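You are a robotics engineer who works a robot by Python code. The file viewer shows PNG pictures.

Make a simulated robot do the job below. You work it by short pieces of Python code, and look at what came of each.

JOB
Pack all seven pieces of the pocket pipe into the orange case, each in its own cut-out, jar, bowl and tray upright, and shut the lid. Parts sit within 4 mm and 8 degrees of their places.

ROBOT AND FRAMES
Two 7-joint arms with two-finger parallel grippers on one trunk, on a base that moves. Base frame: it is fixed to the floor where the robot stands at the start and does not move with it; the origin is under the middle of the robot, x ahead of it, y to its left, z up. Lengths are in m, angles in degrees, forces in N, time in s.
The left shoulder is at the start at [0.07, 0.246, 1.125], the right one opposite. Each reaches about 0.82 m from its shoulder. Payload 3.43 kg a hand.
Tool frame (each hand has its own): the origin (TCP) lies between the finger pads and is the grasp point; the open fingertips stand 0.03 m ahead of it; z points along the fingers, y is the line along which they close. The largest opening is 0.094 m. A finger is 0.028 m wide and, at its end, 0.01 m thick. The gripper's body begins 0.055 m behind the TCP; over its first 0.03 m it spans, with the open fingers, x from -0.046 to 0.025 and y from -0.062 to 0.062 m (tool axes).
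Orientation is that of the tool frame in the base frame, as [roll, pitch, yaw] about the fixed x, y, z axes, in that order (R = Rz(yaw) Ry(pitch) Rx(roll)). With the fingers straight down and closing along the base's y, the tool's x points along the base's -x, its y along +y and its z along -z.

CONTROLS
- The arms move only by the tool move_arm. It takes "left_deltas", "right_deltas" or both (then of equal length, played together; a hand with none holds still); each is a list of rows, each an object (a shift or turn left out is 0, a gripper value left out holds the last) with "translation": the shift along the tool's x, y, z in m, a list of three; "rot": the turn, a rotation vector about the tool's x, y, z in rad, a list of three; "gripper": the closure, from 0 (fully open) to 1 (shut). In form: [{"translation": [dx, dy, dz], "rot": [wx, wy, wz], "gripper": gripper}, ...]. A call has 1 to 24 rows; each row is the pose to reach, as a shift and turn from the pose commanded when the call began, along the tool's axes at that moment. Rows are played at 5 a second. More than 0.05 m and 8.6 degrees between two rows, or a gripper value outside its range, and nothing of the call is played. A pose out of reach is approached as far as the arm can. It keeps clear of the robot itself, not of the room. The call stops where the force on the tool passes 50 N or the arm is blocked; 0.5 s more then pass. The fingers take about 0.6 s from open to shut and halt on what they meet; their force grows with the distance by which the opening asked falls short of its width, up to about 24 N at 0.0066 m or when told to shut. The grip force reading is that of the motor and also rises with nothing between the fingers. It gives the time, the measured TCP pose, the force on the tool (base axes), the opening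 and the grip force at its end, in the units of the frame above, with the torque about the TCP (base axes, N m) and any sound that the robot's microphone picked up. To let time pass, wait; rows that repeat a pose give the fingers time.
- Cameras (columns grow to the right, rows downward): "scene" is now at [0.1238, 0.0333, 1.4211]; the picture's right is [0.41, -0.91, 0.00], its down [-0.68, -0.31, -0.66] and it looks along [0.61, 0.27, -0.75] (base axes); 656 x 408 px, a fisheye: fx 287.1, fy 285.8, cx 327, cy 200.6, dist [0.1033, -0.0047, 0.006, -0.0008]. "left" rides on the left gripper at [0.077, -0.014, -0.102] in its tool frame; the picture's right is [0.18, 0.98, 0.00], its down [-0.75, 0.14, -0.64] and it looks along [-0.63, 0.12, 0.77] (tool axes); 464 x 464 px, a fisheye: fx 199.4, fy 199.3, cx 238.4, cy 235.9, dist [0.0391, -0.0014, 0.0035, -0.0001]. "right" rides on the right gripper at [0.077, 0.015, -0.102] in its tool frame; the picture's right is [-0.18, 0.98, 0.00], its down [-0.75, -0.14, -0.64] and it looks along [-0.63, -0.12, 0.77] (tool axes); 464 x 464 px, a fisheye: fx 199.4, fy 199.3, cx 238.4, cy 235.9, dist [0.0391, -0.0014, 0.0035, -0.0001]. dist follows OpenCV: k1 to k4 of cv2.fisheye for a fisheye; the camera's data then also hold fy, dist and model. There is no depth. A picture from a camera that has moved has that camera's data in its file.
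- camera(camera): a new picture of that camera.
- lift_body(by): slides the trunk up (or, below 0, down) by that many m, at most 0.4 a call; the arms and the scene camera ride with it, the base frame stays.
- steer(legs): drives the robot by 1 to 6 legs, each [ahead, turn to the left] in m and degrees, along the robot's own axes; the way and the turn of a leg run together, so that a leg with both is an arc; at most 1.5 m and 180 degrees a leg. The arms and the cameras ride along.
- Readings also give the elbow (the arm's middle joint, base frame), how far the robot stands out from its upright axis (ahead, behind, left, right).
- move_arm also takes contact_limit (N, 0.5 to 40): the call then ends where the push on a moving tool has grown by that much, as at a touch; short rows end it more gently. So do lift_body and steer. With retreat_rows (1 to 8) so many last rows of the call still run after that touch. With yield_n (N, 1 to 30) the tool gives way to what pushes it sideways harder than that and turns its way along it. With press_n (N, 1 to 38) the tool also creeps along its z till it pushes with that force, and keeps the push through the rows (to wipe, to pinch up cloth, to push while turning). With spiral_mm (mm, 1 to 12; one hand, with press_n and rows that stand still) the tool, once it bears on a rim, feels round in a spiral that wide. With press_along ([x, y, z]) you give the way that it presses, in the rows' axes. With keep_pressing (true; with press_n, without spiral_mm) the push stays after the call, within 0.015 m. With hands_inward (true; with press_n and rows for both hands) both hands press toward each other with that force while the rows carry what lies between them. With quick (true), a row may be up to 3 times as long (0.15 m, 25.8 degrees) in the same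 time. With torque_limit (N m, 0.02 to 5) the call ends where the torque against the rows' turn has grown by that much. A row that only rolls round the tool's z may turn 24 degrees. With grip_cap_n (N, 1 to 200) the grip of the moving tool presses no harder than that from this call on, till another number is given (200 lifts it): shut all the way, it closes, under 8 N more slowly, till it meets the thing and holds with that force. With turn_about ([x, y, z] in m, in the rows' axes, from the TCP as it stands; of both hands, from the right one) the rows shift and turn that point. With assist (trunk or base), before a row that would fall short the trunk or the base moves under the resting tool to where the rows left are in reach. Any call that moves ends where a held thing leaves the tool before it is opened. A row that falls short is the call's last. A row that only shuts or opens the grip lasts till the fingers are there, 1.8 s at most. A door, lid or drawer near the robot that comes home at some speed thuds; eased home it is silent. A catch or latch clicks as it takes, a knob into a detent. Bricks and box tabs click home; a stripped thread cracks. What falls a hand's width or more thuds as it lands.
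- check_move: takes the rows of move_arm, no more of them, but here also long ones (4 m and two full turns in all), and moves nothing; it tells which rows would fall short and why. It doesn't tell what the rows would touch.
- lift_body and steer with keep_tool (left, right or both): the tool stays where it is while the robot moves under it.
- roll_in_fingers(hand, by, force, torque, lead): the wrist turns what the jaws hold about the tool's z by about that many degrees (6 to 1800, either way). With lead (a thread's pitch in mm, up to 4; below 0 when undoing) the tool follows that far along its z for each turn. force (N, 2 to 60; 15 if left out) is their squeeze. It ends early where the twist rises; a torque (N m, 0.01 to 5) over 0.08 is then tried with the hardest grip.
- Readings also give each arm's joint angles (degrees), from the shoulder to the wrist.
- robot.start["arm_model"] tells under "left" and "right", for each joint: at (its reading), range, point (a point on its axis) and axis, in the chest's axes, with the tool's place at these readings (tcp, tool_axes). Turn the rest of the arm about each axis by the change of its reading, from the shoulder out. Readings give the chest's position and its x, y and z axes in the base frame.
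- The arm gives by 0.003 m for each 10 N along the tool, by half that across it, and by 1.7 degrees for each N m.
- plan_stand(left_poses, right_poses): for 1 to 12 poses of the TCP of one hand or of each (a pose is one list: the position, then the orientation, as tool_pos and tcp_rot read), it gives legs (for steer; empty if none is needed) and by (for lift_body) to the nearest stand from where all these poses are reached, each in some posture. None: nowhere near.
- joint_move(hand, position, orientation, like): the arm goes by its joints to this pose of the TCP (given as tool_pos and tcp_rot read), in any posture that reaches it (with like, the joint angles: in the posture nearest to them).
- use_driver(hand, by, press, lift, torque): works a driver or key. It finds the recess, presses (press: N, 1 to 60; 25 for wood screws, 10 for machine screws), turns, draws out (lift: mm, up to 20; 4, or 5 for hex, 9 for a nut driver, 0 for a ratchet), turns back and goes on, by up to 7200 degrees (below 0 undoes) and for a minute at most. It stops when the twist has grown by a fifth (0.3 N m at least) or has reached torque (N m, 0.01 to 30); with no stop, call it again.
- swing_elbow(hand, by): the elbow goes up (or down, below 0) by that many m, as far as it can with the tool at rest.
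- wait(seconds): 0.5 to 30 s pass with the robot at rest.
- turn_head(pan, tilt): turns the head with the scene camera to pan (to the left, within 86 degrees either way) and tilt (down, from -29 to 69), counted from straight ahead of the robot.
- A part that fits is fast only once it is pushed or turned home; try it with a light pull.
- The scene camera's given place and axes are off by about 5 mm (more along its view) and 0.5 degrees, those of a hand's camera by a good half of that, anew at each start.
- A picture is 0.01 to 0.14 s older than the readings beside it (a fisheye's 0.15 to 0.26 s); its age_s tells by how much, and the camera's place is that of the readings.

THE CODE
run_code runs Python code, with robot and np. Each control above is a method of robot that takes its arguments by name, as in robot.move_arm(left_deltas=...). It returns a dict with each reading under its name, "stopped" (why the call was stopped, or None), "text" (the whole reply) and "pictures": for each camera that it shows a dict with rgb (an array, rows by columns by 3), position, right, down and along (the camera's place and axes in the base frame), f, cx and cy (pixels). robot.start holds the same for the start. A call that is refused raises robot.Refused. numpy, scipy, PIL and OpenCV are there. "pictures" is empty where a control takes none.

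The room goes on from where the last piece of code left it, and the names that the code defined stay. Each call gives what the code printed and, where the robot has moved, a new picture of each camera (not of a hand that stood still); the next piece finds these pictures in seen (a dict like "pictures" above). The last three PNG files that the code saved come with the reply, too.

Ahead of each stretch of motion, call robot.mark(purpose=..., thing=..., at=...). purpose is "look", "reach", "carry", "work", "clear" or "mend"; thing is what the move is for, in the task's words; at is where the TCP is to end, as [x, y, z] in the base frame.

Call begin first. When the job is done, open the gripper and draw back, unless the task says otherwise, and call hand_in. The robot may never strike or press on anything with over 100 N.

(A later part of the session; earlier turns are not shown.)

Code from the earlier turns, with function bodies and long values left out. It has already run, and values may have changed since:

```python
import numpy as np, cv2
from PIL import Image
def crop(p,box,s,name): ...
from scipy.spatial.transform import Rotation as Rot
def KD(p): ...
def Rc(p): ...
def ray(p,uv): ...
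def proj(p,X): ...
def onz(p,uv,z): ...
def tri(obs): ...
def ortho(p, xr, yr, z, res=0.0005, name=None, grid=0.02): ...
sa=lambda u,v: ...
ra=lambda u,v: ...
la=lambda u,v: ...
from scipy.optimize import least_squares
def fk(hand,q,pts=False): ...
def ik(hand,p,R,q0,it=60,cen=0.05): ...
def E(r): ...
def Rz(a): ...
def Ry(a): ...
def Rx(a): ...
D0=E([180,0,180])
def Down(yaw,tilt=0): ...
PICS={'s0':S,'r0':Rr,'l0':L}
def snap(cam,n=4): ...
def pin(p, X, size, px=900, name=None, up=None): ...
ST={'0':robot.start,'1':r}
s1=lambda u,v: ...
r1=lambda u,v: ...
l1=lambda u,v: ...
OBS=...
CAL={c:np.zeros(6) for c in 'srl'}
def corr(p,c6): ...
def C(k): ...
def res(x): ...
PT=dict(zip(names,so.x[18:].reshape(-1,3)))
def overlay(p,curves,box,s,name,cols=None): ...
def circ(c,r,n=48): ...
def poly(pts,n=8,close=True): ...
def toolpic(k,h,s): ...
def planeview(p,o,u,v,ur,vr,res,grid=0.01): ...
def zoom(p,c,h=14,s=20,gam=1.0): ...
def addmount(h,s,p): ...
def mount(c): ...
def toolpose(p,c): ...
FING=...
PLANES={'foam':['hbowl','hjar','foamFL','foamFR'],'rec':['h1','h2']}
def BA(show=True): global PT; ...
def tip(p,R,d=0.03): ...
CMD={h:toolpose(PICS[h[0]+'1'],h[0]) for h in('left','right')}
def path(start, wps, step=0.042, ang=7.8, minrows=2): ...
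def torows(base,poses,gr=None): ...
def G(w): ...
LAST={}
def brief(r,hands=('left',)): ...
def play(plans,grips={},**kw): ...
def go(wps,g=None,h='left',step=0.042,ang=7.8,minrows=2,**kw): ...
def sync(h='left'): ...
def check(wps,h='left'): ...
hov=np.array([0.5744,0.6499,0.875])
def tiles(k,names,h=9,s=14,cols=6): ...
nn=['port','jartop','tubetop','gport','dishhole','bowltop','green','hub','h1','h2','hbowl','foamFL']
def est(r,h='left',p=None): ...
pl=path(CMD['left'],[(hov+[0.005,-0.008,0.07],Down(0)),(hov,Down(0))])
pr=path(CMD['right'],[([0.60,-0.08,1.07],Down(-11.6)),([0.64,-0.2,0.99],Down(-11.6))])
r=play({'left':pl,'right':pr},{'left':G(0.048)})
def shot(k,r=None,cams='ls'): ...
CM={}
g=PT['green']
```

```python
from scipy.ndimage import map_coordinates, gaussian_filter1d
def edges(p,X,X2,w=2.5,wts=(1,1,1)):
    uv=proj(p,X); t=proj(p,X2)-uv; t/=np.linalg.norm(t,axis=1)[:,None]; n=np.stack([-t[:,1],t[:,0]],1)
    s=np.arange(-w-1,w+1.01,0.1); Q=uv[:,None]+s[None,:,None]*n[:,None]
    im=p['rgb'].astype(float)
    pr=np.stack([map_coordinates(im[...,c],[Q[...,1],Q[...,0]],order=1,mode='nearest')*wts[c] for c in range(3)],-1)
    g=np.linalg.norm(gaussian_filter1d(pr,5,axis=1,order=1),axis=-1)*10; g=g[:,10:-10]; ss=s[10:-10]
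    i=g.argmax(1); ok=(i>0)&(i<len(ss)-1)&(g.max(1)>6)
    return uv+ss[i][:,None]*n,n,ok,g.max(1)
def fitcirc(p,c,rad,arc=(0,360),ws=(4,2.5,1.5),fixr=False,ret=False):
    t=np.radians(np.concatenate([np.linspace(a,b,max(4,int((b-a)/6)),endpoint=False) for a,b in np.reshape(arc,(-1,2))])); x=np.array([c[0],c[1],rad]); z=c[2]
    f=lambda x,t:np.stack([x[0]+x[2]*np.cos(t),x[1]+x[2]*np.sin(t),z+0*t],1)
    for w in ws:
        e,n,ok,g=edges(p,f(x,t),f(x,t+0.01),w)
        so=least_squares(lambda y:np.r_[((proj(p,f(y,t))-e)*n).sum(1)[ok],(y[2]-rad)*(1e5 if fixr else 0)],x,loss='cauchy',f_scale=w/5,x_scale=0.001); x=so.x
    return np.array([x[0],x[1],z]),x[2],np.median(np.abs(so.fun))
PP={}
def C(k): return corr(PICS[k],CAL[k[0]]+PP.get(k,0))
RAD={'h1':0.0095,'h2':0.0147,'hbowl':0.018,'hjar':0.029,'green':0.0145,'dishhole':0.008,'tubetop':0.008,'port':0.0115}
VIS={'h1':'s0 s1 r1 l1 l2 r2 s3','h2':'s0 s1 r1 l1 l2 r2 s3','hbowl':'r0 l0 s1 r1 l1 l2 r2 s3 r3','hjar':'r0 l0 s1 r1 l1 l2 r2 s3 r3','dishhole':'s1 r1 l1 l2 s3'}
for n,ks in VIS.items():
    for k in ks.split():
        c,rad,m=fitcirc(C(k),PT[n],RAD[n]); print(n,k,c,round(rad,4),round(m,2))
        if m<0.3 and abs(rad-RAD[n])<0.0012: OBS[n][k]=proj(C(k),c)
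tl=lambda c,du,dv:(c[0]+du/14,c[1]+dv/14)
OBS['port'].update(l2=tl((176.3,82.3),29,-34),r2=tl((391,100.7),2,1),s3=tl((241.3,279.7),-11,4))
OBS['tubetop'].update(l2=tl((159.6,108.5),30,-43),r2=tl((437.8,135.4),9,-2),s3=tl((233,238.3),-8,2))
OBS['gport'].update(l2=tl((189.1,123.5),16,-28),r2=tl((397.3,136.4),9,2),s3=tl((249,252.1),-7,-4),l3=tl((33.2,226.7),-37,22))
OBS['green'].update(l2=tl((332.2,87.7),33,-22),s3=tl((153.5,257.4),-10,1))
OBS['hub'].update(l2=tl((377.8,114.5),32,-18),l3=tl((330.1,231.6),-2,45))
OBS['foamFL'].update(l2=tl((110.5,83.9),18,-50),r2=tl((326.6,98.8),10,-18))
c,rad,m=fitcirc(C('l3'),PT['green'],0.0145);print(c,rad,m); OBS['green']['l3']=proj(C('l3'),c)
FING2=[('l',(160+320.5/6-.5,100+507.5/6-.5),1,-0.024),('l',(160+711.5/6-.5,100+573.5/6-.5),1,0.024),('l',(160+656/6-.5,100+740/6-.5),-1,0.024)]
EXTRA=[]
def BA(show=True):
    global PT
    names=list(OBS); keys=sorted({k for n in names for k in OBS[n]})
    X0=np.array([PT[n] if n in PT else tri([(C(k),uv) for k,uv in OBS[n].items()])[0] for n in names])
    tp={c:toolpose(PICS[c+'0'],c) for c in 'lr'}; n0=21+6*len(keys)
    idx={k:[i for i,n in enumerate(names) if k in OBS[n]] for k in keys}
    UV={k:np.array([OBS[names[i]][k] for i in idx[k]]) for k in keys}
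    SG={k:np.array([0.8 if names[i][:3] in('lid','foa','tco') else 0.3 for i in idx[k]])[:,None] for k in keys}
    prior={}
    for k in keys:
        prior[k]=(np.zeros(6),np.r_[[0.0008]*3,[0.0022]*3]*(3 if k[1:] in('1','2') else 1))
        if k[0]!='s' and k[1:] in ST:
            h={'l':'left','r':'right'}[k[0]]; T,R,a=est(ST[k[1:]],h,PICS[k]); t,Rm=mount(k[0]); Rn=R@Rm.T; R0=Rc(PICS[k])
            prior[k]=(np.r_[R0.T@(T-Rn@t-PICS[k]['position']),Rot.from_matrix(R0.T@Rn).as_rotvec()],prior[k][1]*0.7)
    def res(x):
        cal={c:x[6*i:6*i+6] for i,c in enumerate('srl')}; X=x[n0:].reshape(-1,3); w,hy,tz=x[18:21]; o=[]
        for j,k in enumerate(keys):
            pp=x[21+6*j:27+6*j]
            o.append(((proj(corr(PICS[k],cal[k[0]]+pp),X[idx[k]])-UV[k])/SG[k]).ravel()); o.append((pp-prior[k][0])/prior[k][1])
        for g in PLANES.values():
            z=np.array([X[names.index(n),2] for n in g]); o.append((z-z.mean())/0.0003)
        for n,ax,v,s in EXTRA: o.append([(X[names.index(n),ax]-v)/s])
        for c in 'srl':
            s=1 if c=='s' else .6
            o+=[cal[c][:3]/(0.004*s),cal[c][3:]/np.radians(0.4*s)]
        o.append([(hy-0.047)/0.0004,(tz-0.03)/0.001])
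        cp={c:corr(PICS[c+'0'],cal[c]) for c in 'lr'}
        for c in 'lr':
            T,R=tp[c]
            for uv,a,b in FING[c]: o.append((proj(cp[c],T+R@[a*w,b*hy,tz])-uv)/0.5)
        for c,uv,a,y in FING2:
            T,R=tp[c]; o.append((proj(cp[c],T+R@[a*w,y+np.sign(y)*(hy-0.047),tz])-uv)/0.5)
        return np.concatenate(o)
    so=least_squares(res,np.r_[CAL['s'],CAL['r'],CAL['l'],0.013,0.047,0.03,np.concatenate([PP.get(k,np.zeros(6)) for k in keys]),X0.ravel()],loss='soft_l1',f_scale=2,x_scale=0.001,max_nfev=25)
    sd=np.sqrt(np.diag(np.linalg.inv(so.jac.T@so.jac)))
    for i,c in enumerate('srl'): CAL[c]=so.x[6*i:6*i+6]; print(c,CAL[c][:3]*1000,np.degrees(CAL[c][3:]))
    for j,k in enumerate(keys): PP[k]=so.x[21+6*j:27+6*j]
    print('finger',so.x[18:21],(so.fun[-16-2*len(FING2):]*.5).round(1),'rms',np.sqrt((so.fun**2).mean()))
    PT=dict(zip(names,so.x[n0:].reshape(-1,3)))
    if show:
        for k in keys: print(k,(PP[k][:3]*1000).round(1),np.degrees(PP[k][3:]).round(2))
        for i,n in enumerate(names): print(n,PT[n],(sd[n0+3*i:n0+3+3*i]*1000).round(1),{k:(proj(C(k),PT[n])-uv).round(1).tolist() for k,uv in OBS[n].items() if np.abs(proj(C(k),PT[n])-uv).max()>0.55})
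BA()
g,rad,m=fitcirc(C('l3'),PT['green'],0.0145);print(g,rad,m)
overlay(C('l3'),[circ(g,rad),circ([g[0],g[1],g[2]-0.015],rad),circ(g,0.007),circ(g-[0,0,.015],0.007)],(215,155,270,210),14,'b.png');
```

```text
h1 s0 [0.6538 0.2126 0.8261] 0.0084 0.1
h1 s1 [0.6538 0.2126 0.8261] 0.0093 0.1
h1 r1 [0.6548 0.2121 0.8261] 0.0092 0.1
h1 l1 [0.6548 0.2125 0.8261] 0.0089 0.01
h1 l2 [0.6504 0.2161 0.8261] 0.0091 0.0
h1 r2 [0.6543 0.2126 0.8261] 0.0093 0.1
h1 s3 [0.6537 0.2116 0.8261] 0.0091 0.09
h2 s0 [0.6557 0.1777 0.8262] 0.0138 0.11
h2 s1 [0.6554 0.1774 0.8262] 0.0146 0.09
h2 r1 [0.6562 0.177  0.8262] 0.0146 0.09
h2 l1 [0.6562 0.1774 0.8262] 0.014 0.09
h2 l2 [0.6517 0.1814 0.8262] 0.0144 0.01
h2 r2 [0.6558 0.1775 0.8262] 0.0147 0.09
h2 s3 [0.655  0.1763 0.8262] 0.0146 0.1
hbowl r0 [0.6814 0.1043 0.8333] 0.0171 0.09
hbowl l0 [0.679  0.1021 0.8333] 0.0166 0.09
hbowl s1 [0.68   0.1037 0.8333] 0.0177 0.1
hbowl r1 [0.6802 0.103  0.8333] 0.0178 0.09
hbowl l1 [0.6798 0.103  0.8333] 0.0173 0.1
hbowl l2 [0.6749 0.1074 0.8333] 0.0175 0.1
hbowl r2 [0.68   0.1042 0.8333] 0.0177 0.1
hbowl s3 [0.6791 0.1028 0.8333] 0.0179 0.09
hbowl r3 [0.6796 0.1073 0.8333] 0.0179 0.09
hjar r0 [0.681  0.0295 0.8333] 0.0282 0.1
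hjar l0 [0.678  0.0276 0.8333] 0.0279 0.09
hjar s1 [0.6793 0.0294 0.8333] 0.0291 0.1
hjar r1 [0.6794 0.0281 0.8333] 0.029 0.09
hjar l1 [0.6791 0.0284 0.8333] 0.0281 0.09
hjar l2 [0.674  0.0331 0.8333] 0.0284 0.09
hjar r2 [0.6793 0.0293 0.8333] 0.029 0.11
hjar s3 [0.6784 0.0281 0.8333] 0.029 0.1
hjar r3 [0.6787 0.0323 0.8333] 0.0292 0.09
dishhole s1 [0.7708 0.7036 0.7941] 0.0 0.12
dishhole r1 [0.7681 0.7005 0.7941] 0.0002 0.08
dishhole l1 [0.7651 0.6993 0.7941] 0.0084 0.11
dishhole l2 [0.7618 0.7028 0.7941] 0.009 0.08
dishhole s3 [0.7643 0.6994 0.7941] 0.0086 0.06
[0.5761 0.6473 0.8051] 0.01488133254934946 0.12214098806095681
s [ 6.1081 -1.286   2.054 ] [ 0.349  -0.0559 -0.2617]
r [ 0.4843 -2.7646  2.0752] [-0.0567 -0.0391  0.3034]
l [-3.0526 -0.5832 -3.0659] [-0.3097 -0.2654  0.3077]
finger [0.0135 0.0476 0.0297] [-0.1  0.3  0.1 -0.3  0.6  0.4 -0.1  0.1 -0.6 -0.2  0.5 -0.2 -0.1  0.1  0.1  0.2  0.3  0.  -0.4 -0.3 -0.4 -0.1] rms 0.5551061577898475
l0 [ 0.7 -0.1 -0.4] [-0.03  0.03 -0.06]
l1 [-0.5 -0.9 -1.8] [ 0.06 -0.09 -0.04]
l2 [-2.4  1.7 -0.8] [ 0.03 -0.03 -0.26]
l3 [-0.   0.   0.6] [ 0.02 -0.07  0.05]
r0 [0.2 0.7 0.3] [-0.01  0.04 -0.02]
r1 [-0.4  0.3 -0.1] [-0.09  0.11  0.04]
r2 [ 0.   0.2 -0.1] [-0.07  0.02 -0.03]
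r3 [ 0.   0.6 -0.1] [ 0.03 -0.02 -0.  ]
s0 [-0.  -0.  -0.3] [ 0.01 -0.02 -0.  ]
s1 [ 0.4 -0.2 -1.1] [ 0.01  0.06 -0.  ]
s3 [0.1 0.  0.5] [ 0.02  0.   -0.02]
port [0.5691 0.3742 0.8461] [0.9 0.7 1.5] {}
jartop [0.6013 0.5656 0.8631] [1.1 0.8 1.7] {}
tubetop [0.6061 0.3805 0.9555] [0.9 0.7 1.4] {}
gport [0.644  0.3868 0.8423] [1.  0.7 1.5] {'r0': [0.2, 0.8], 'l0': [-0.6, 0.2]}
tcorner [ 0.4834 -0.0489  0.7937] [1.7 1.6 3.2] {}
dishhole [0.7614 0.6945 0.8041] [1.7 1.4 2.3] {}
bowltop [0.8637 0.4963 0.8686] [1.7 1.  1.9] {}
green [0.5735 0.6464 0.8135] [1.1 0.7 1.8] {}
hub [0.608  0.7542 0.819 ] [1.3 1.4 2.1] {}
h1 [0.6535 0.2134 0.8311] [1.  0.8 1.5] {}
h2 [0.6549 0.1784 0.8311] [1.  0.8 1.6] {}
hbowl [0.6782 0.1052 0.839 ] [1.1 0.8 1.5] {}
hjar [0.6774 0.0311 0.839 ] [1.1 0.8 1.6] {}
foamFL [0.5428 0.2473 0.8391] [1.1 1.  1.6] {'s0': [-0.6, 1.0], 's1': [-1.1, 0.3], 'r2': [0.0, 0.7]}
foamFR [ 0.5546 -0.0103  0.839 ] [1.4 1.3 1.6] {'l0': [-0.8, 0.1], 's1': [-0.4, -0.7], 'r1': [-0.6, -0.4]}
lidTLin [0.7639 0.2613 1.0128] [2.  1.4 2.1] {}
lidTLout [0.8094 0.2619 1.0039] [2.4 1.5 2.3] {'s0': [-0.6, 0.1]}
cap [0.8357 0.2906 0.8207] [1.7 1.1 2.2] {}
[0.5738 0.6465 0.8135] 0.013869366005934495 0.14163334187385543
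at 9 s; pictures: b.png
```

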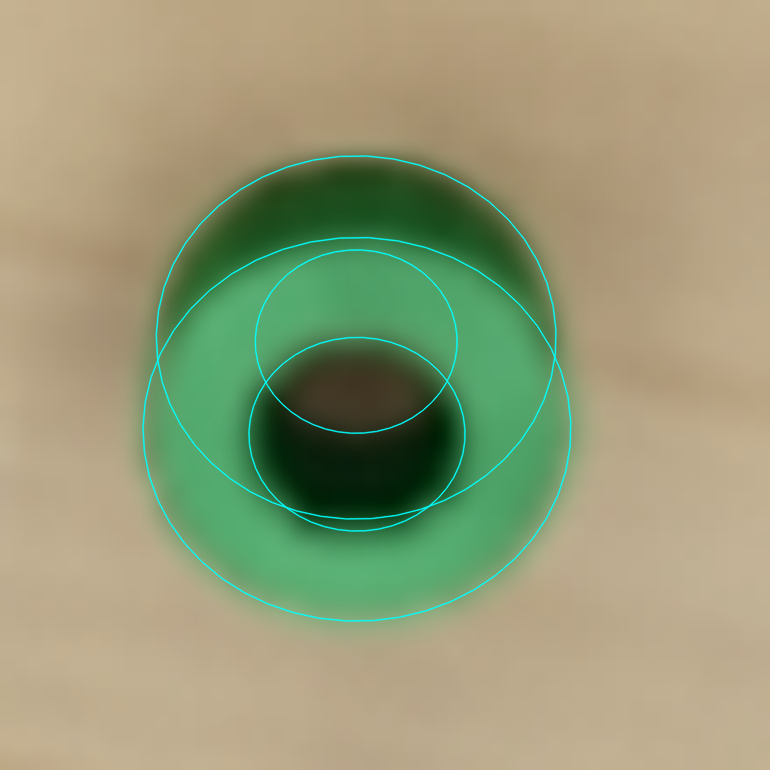

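```python
def TP(k): return toolpose(corr(PICS[k],PP.get(k,np.zeros(6))),k[0])
T,R=TP('l3'); off=CMD['left'][0]-T; print(off)
tgt=np.array([0.5738,0.6465,0.8352])+off
robot.mark(purpose='reach',thing='green grommet',at=tgt.tolist())
r=go([(tgt,Down(0))],step=0.03)
shot('4',r,'l')
g,rad,m=fitcirc(C('l4'),PT['green'],0.0138);print(g,rad,m)
overlay(C('l4'),[circ(g,rad),circ([g[0],g[1],g[2]-0.015],rad)],(185,160,295,260),8,'b.png');
```

```text
[-0.0002  0.0012  0.0004]
left t 10.3 stop None pos [0.5749, 0.6464, 0.8364] rot [-179.8, -0.2, -179.8] F [-0.8, 0.0, 0.5] T [0.02, 0.0, 0.01] w 0.0481 gf 0.1 
    q [143.1, 28.2, -54.0, 112.6, 41.7, -33.3, -67.3] elb [0.5175, 0.4762, 1.3079] chest [0.2089, 0.1255, 1.124]
    cam-based [0.5757 0.6476 0.8358] minus cmd [ 2.1 -0.1  0.2] [-0.14  0.16  0.1 ]
[0.5738 0.6476 0.8135] 0.01355824813257011 0.2150123897284591
at 10 s; pictures: scene, left, b.png
```

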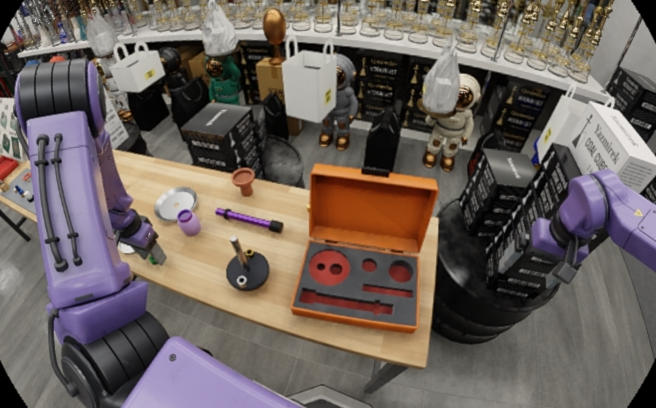

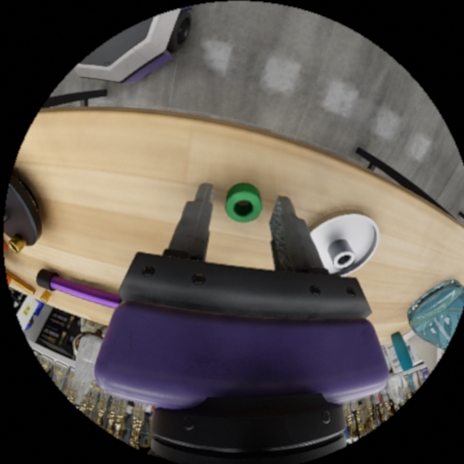

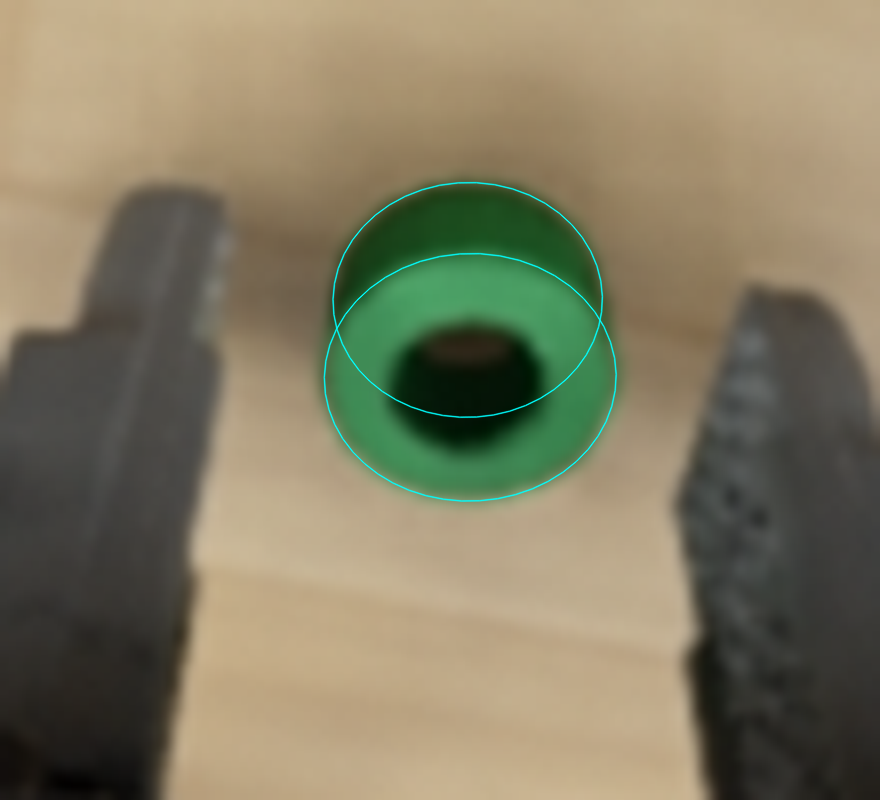

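```python
def grip(g,cap=None,h='left'):
    kw={} if cap is None else {'grip_cap_n':cap}
    return play({h:[CMD[h]]},{h:g},**kw)
r=grip(1.0,12)
shot('5',r,'ls')
g,rad,m=fitcirc(C('l5'),PT['green'],0.0136);print(g,rad,m)
def fingers(T,R,w):
    return [T+poly([[0.0135,s*w/2,0.0297],[-0.0135,s*w/2,0.0297],[-0.0135,s*w/2,0.0],[0.0135,s*w/2,0.0]])@R.T for s in(-1,1)]
T,R=TP('l5')
cv=[circ(g,rad),circ([g[0],g[1],g[2]-0.015],rad)]+fingers(T,R,r['left_width'])
overlay(C('l5'),cv,(185,160,295,260),8,'b.png');
overlay(C('s5'),cv,(120,195,220,280),9,'a.png');
```

```text
left t 11.4 stop None pos [0.5746, 0.6463, 0.8361] rot [-179.9, -0.1, -179.8] F [0.9, -0.4, 0.6] T [0.02, -0.03, -0.02] w 0.027 gf 9.5 
    q [143.1, 28.3, -54.0, 112.6, 41.7, -33.2, -67.4] elb [0.5175, 0.4762, 1.3079] chest [0.2088, 0.1253, 1.124]
    cam-based [0.5754 0.6474 0.8356] minus cmd [ 1.8 -0.3 -0.1] [-0.13  0.15  0.11]
[0.5747 0.6477 0.8135] 0.0139621177969295 0.20674581395995764
at 11 s; pictures: scene, left, b.png, a.png
```

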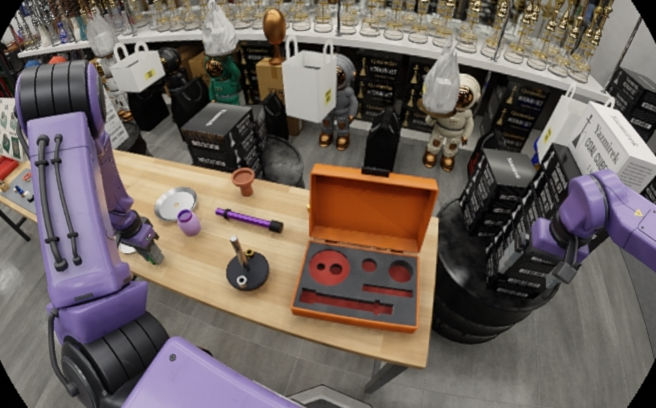

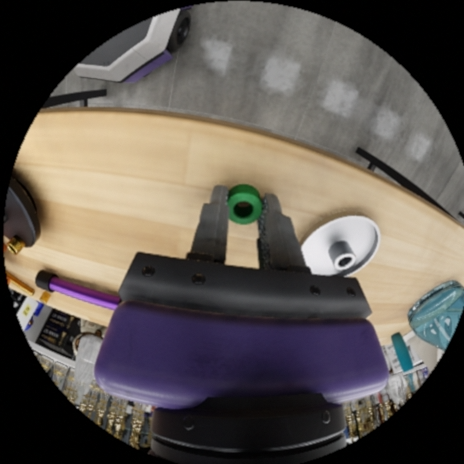

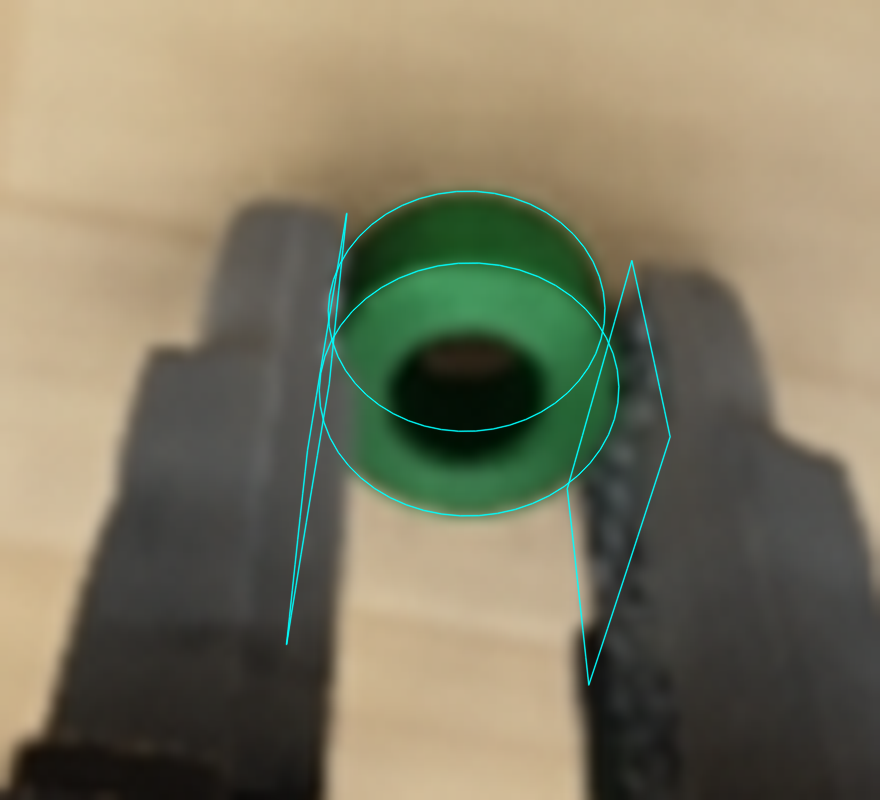

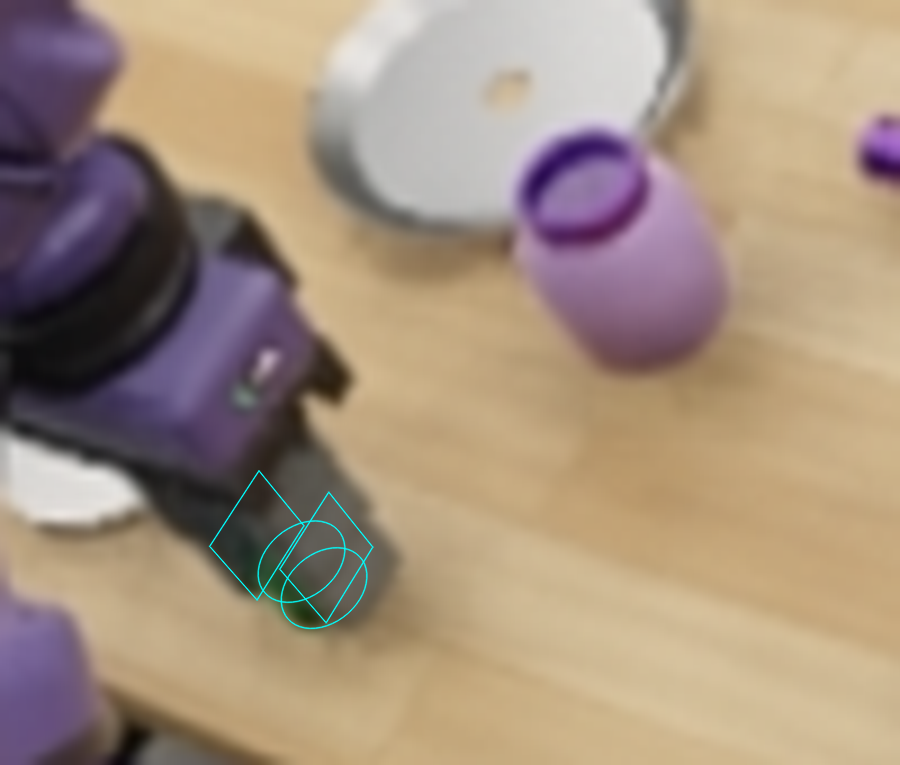

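```python
h2=PT['h2']; tgt=np.array([h2[0],h2[1]+0.0005,0.882])
robot.mark(purpose='carry',thing='green grommet',at=[h2[0],h2[1],0.863])
p0=CMD['left'][0]
wp=[(p0+[0.003,-0.008,0.06],Down(0)),([0.61,0.53,0.99],Down(0)),([0.645,0.38,1.025],Down(0)),([0.654,0.24,0.99],Down(0)),(tgt+[0,0.004,0.035],Down(0)),(tgt,Down(0))]
check(wp)
r=go(wp)
shot('6',r,'ls')
p=C('l6')
cv=[circ(PT[n],RAD[n]) for n in('h1','h2','hbowl','hjar')]
overlay(p,cv,(90,60,370,280),5,'b.png');
```

```text
18 rows: left hand would fall short: row 11, 12, 13, 14, 15, 16 (row 11: the arm would meet the robot's body; short by 0.032 m and 0.0 degrees; another posture of the arm reaches the last pose; with assist the robot looks for a place from which the rows are in reach)
left t 14.3 stop None pos [0.6459, 0.3681, 1.0256] rot [180.0, 0.0, -179.9] F [-0.3, 0.6, 0.0] T [0.0, -0.03, 0.02] w 0.0271 gf 11.3 
    q [169.5, -19.5, -23.2, 127.4, 44.6, -62.8, -9.5] elb [0.3862, 0.2539, 1.3932] chest [0.2084, 0.1245, 1.1246]
    cam-based [0.6457 0.3679 1.0249] minus cmd [ -9.3 189.  142.9] [ 0.04 -0.02  0.21]
at 14 s; pictures: scene, left, b.png
```

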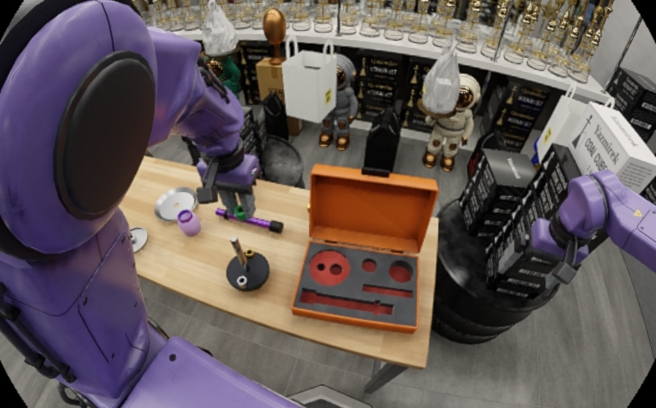

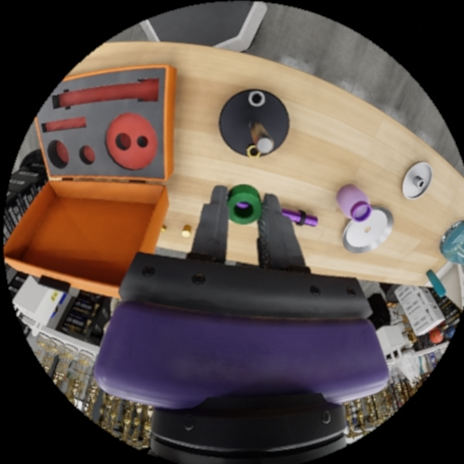

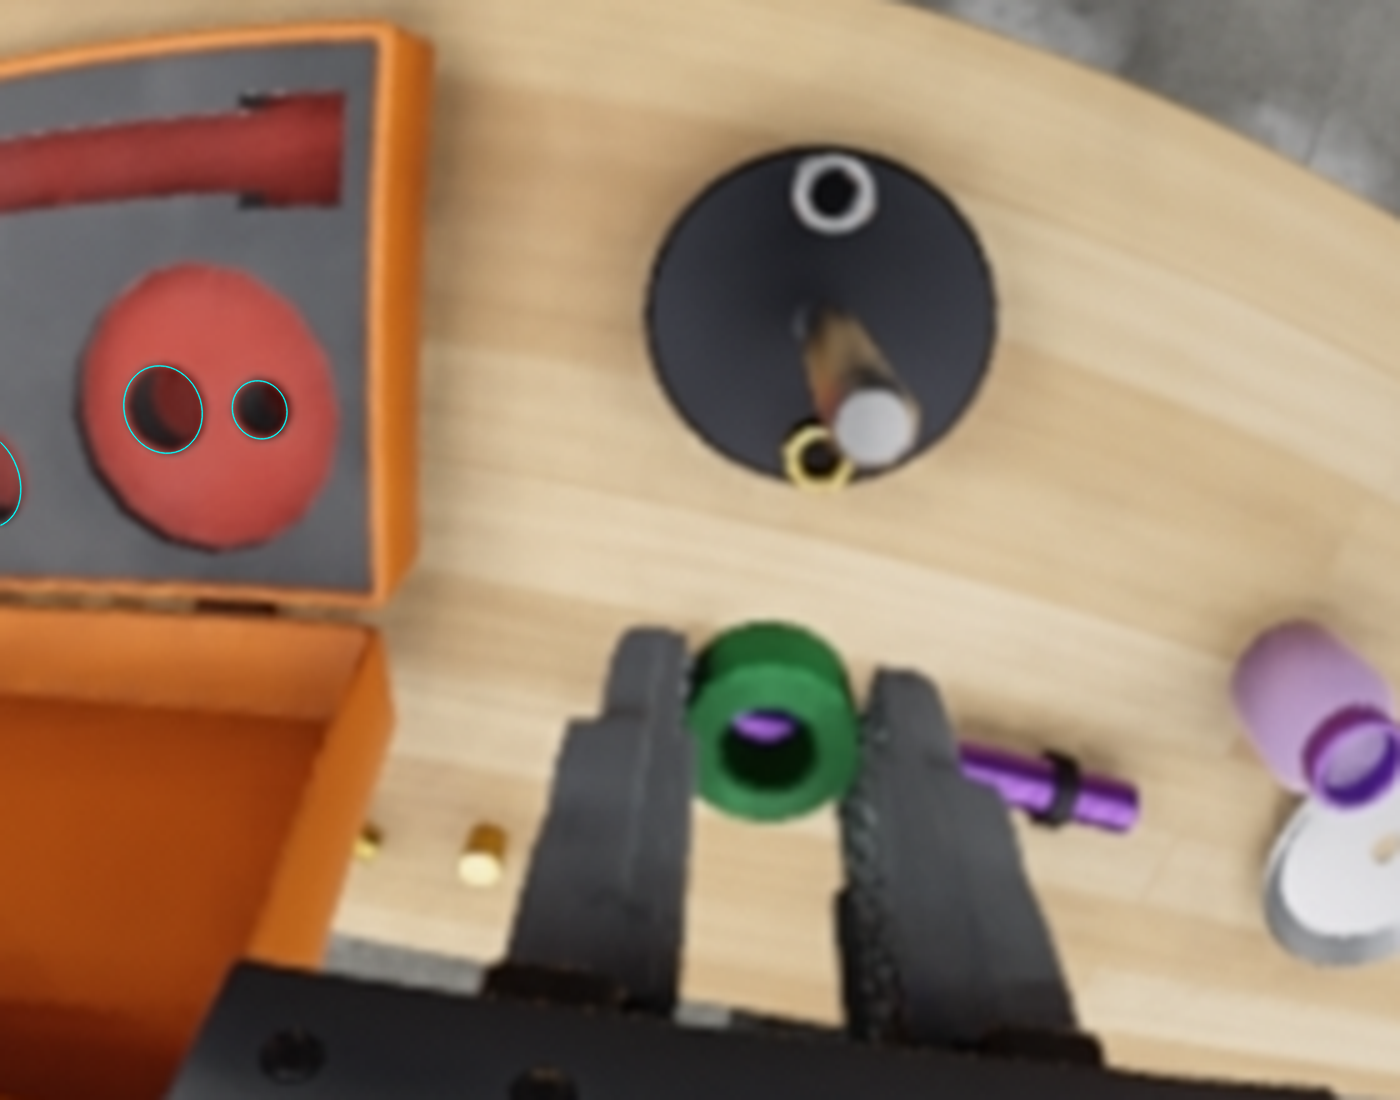

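```python
print(r['text'][:600]); print([k for k in r if k not in robot.start])
T,R,a=est(r,'left'); CMD['left']=(np.mean(a,0),Down(0)); print(CMD['left'][0])
def check(wps,h='left'):
    ps=path(CMD[h],wps); n=len(ps); ps=ps[::-int(np.ceil(n/24))][::-1]
    t=robot.check_move(**{h+'_deltas':torows(CMD[h],ps)})['text']; print(n,'rows:',t); return t.startswith('every row')
for wp in ([([0.655,0.28,0.96],Down(0)),(tgt+[0,0.01,0.03],Down(0)),(tgt,Down(0))],
           [([0.665,0.33,0.96],Down(0)),(tgt+[0,0.02,0.025],Down(0)),(tgt,Down(0))],
           [([0.66,0.35,0.96],Down(0)),([0.66,0.28,0.92],Down(0)),(tgt+[0,0.02,0.02],Down(0)),(tgt,Down(0))]):
    check(wp)
Image.fromarray(tiles('l6',nn+['cap','hjar','foamFR','lidTLin'],12,10)).save('a.png')
```

```text
time: 14.3
left_tool_pos: [0.6459, 0.3681, 1.0256]
left_tcp_rot: [180.0, 0.0, -179.9]
left_force: [-0.3, 0.6, 0.0]
left_torque: [0.0, -0.03, 0.02]
left_width: 0.0271
left_grasp_force: 11.3
left_joint angles: [169.5, -19.5, -23.2, 127.4, 44.6, -62.8, -9.5]
left_elbow: [0.3862, 0.2539, 1.3932]
left hand out of reach, approached as far as the arm can: row 11 (row 11: the arm would meet the robot's body; short by 0.035 m and 0.0 degrees)
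right_tool_pos: [0.6404, -0.2009, 0.9911]
right_tcp_rot: [179.9, 0.0, 168.5]
right_force: [-1.4, -0.3, 1.0]
right_torque: [0.02, 0.04, -0.03]
right_width: 0.0939

['left hand out of reach, approached as far as the arm can', "left joints allow a turn about the tool's z of"]
[0.6456 0.3679 1.0251]
9 rows: every row is in reach
9 rows: every row is in reach
9 rows: every row is in reach
at 14 s; pictures: scene, a.png
```

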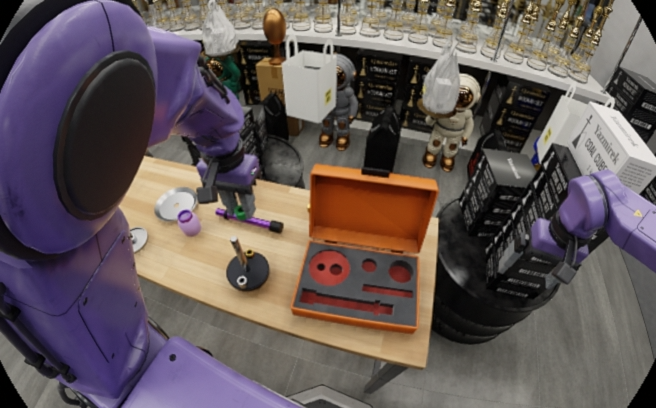

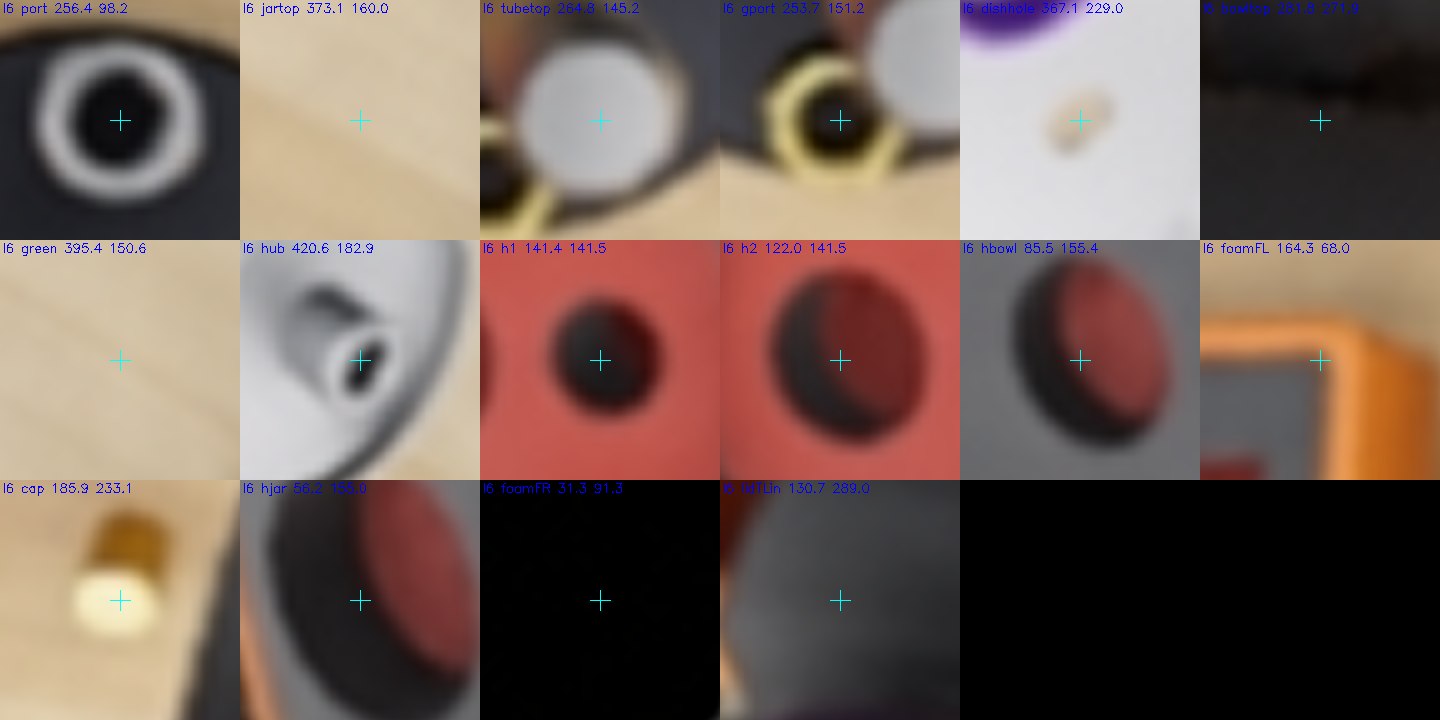

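```python
t10=lambda c,du,dv:(c[0]+du/10,c[1]+dv/10)
OBS['port']['l6']=t10((256.4,98.2),-1,-1);OBS['tubetop']['l6']=t10((264.8,145.2),-5,-1);OBS['gport']['l6']=t10((253.7,151.2),-5,0)
OBS['dishhole']['l6']=t10((367.1,229),0,1);OBS['hub']['l6']=t10((420.6,182.9),4,8);OBS['cap']['l6']=t10((185.9,233.1),-5,3);OBS['foamFL']['l6']=t10((164.3,68),10,-3)
def addcirc(k,ns):
    for n in ns:
        c,rad,m=fitcirc(C(k),PT[n],RAD[n]); print(n,k,c,round(rad,4),round(m,2)); OBS[n][k]=proj(C(k),c)
addcirc('l6',['h1','h2','hbowl','hjar'])
OBS['green']['l4']=proj(C('l4'),[0.5738,0.6476,0.8135])
BA(False)
for n in('h1','h2','hbowl','hjar','green','cap','tubetop'): print(n,PT[n])
_play=play
def play(plans,grips={},**kw):
    r=_play(plans,grips,**kw)
    for k in r:
        if k not in robot.start and 'allow a turn' not in k: print('NOTE',k,r[k])
        if 'out of reach' in k:
            h=k.split()[0]; T,R,a=est(r,h); CMD[h]=(np.mean(a,0),R)
    return r
def go(wps,g=None,h='left',step=0.042,ang=7.8,minrows=2,**kw):
    assert check(wps,h),'not in reach'
    return play({h:path(CMD[h],wps,step,ang,minrows)},{h:g},**kw)
h2=PT['h2']; tgt=np.array([h2[0],h2[1],0.882])
robot.mark(purpose='carry',thing='green grommet',at=[h2[0],h2[1],0.863])
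r=go([([0.655,0.28,0.96],Down(0)),(tgt+[0,0.01,0.03],Down(0)),(tgt,Down(0))])
shot('7',r,'ls')
cv=[circ(PT[n],RAD[n]) for n in('h1','h2','hbowl','hjar')]
overlay(C('l7'),cv,(60,40,340,260),5,'b.png');
```

```text
h1 l6 [0.6531 0.2144 0.8311] 0.0094 0.01
h2 l6 [0.6544 0.1799 0.8311] 0.0146 0.09
hbowl l6 [0.6771 0.1075 0.839 ] 0.0175 0.08
hjar l6 [0.6759 0.0346 0.839 ] 0.0282 0.09
s [ 6.6874 -0.9244  2.2295] [ 0.357  -0.0754 -0.2335]
r [ 0.5359 -2.7456  2.2703] [-0.0369 -0.0632  0.3014]
l [-3.0346 -0.4474 -3.246 ] [-0.2562 -0.3136  0.2287]
finger [0.0135 0.0476 0.0297] [-0.1  0.2  0.1 -0.4  0.6  0.5 -0.1  0.1 -0.6 -0.2  0.4 -0.2 -0.   0.1  0.1  0.2  0.3 -0.  -0.5 -0.3 -0.4 -0.2] rms 0.5740221799753046
h1 [0.6536 0.2131 0.8307]
h2 [0.655  0.1782 0.8307]
hbowl [0.6782 0.105  0.8386]
hjar [0.6773 0.0308 0.8386]
green [0.5738 0.6466 0.813 ]
cap [0.8362 0.2897 0.8209]
tubetop [0.6062 0.3802 0.9552]
9 rows: every row is in reach
left t 16.6 stop None pos [0.6547, 0.1772, 0.8837] rot [180.0, 0.0, -179.9] F [-0.9, -1.1, 0.7] T [0.0, 0.02, 0.04] w 0.0271 gf 11.8 
    q [148.9, -13.6, 11.8, 117.7, 19.5, -34.1, 28.1] elb [0.4782, 0.2436, 1.3512] chest [0.2086, 0.1245, 1.1241]
    cam-based [0.656  0.1775 0.8815] minus cmd [ 1.  -0.7 -0.5] [-0.01  0.06  0.07]
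at 17 s; pictures: scene, left, b.png
```

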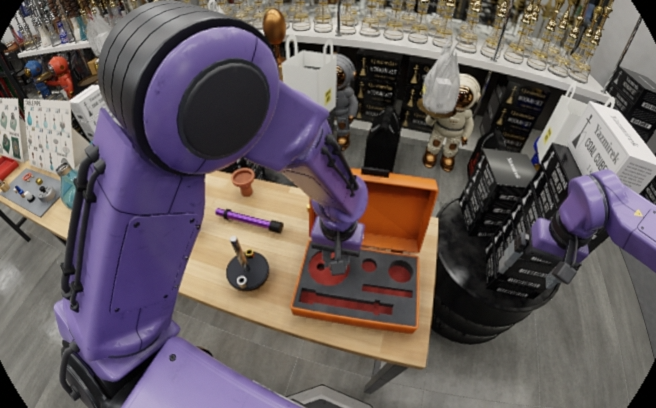

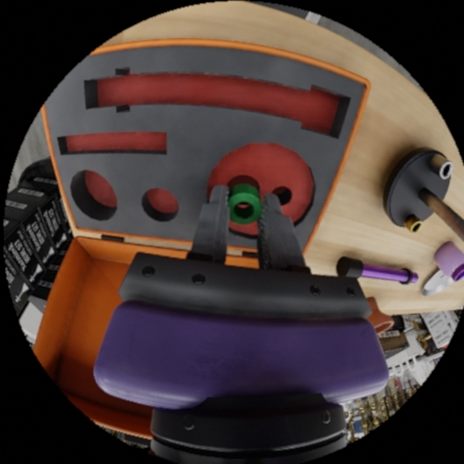

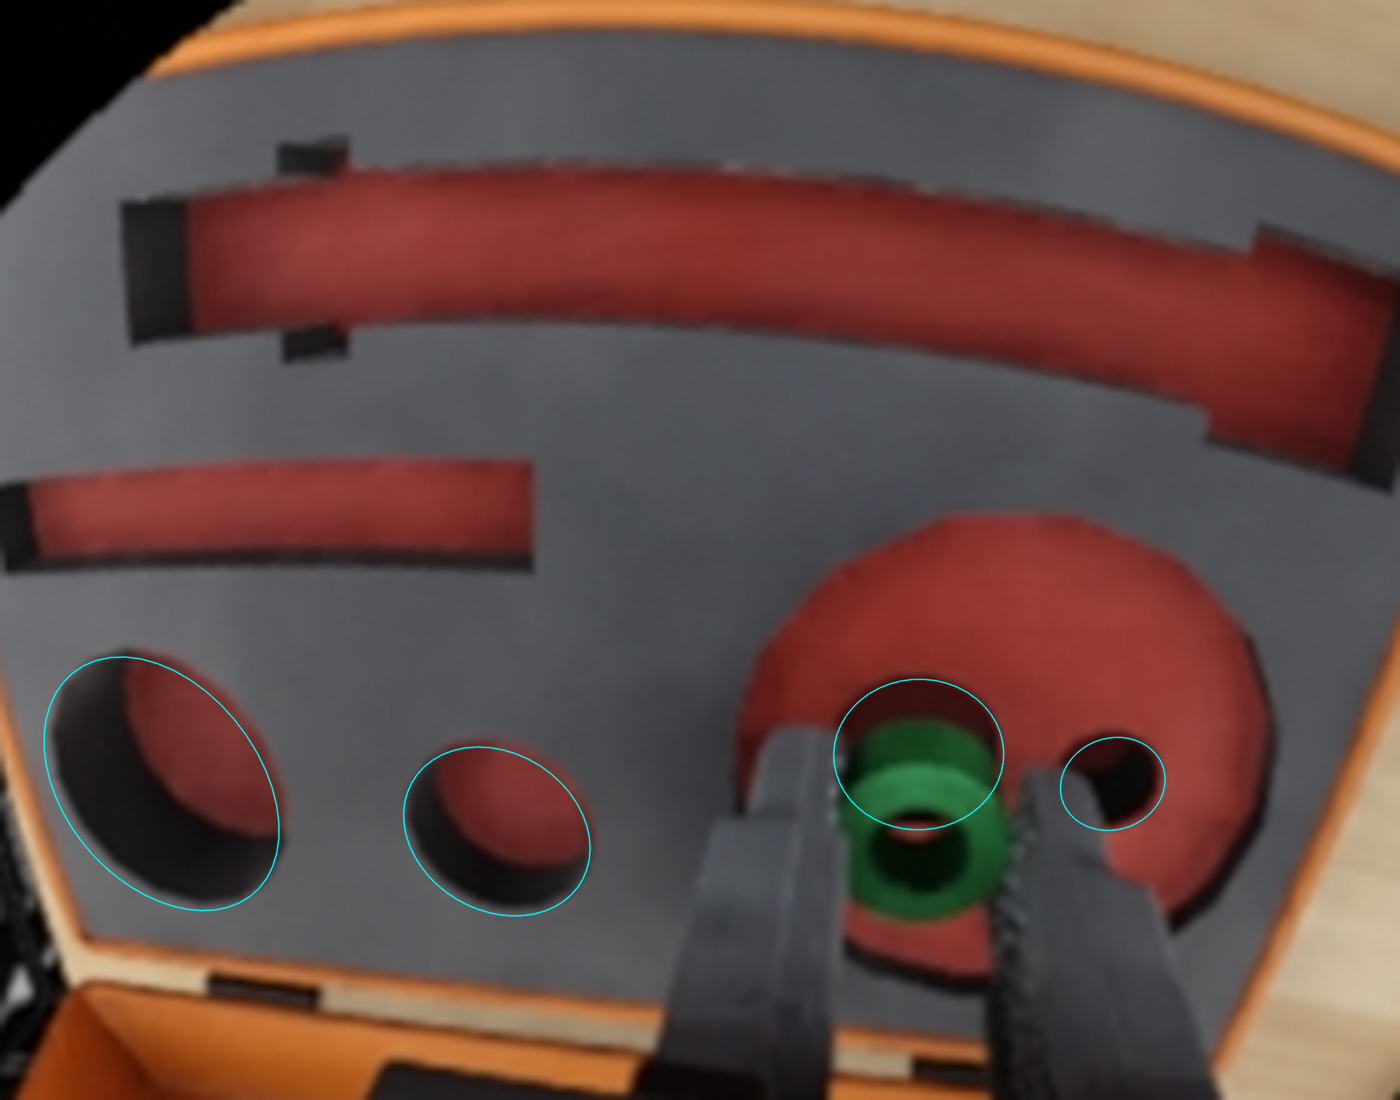

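```python
addcirc('l7',['hbowl','hjar'])
c,rad,m=fitcirc(C('l7'),PT['h2'],0.0147,arc=(110,250),fixr=True);print(c,rad,m);OBS['h2']['l7']=proj(C('l7'),c)
c,rad,m=fitcirc(C('l7'),PT['h1'],0.0094,arc=(10,230));print(c,rad,m);OBS['h1']['l7']=proj(C('l7'),c)
def fitpoly(p,c,yaw,dims,fn,z,ws=(4,2,1.5),fixd=False):
    x=np.r_[c[:2],np.radians(yaw)*0.1,dims]
    def f(x,e=0):
        o=[]
        for a,b,n in fn(x[3:]):
            t=np.linspace(0.2,0.8,n)[:,None] if n<10 else np.linspace(0.05,0.95,n)[:,None]
            o.append(np.array(a)+(t+e)*(np.array(b)-a))
        o=np.vstack(o); return np.c_[o,np.zeros(len(o))]@Rz(np.degrees(x[2]*10)).T+[x[0],x[1],z]
    for w in ws:
        e,n,ok,g=edges(p,f(x),f(x,0.01),w)
        so=least_squares(lambda y:np.r_[((proj(p,f(y))-e)*n).sum(1)[ok],(y[3:]-dims)*(1e5 if fixd else 10)],x,loss='cauchy',f_scale=w/5,x_scale=0.001); x=so.x
    return np.array([x[0],x[1],z]),np.degrees(x[2]*10),x[3:],np.median(np.abs(so.fun))
b7=lambda u,v:(60+(u+.5)/5-.5,40+(v+.5)/5-.5)
PT['htray']=np.array([0.654,0.193,0.8386]); RAD['htray']=0.047; OBS['htray']={}; PLANES['foam'].append('htray')
BA(False)  if False else None
del OBS['htray']; PLANES['foam'].remove('htray'); ht=PT.pop('htray')
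BA(False)
for n in('h1','h2','hbowl','hjar','green','cap','tubetop'): print(n,PT[n])
print(PP['l7'],TP('l7')[0])
ZF=PT['hjar'][2]
ortho(C('l7'),(0.53,0.73),(-0.02,0.26),ZF,0.0002,'a.png',0.01)
print(fitcirc(C('l7'),[ht[0],ht[1],ZF],0.047,arc=(30,270),ws=(3,1.5,1)))
```

```text
hbowl l7 [0.6766 0.1059 0.8386] 0.0177 0.11
hjar l7 [0.6755 0.0333 0.8386] 0.0284 0.1
[0.6544 0.1775 0.8307] 0.014700001009209656 0.009427576519491911
[0.6531 0.2117 0.8307] 0.009663228374228675 0.08943677353616514
s [ 7.3111 -0.663   2.3368] [ 0.3497 -0.1124 -0.1966]
r [ 0.5287 -2.684   2.5562] [ 0.004  -0.069   0.3014]
l [-3.1366 -0.386  -3.3379] [-0.2375 -0.2699  0.2248]
finger [0.0135 0.0475 0.0297] [-0.1  0.2  0.1 -0.4  0.5  0.5 -0.1  0.1 -0.6 -0.1  0.4 -0.2  0.1  0.1  0.2  0.2  0.3 -0.  -0.5 -0.3 -0.5 -0.2] rms 0.5814021204146226
h1 [0.6538 0.213  0.8298]
h2 [0.6552 0.178  0.8299]
hbowl [0.6782 0.1049 0.8378]
hjar [0.6774 0.0307 0.8378]
green [0.5738 0.6468 0.8127]
cap [0.8365 0.2897 0.8201]
tubetop [0.6063 0.3801 0.9547]
[ 0.0002  0.0008 -0.0018 -0.0011  0.0003 -0.0012] [0.6555 0.1776 0.8835]
(array([0.6546, 0.194 , 0.8378]), np.float64(0.0471832174103023), np.float64(0.1819199430371956))
at 17 s; pictures: a.png
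```

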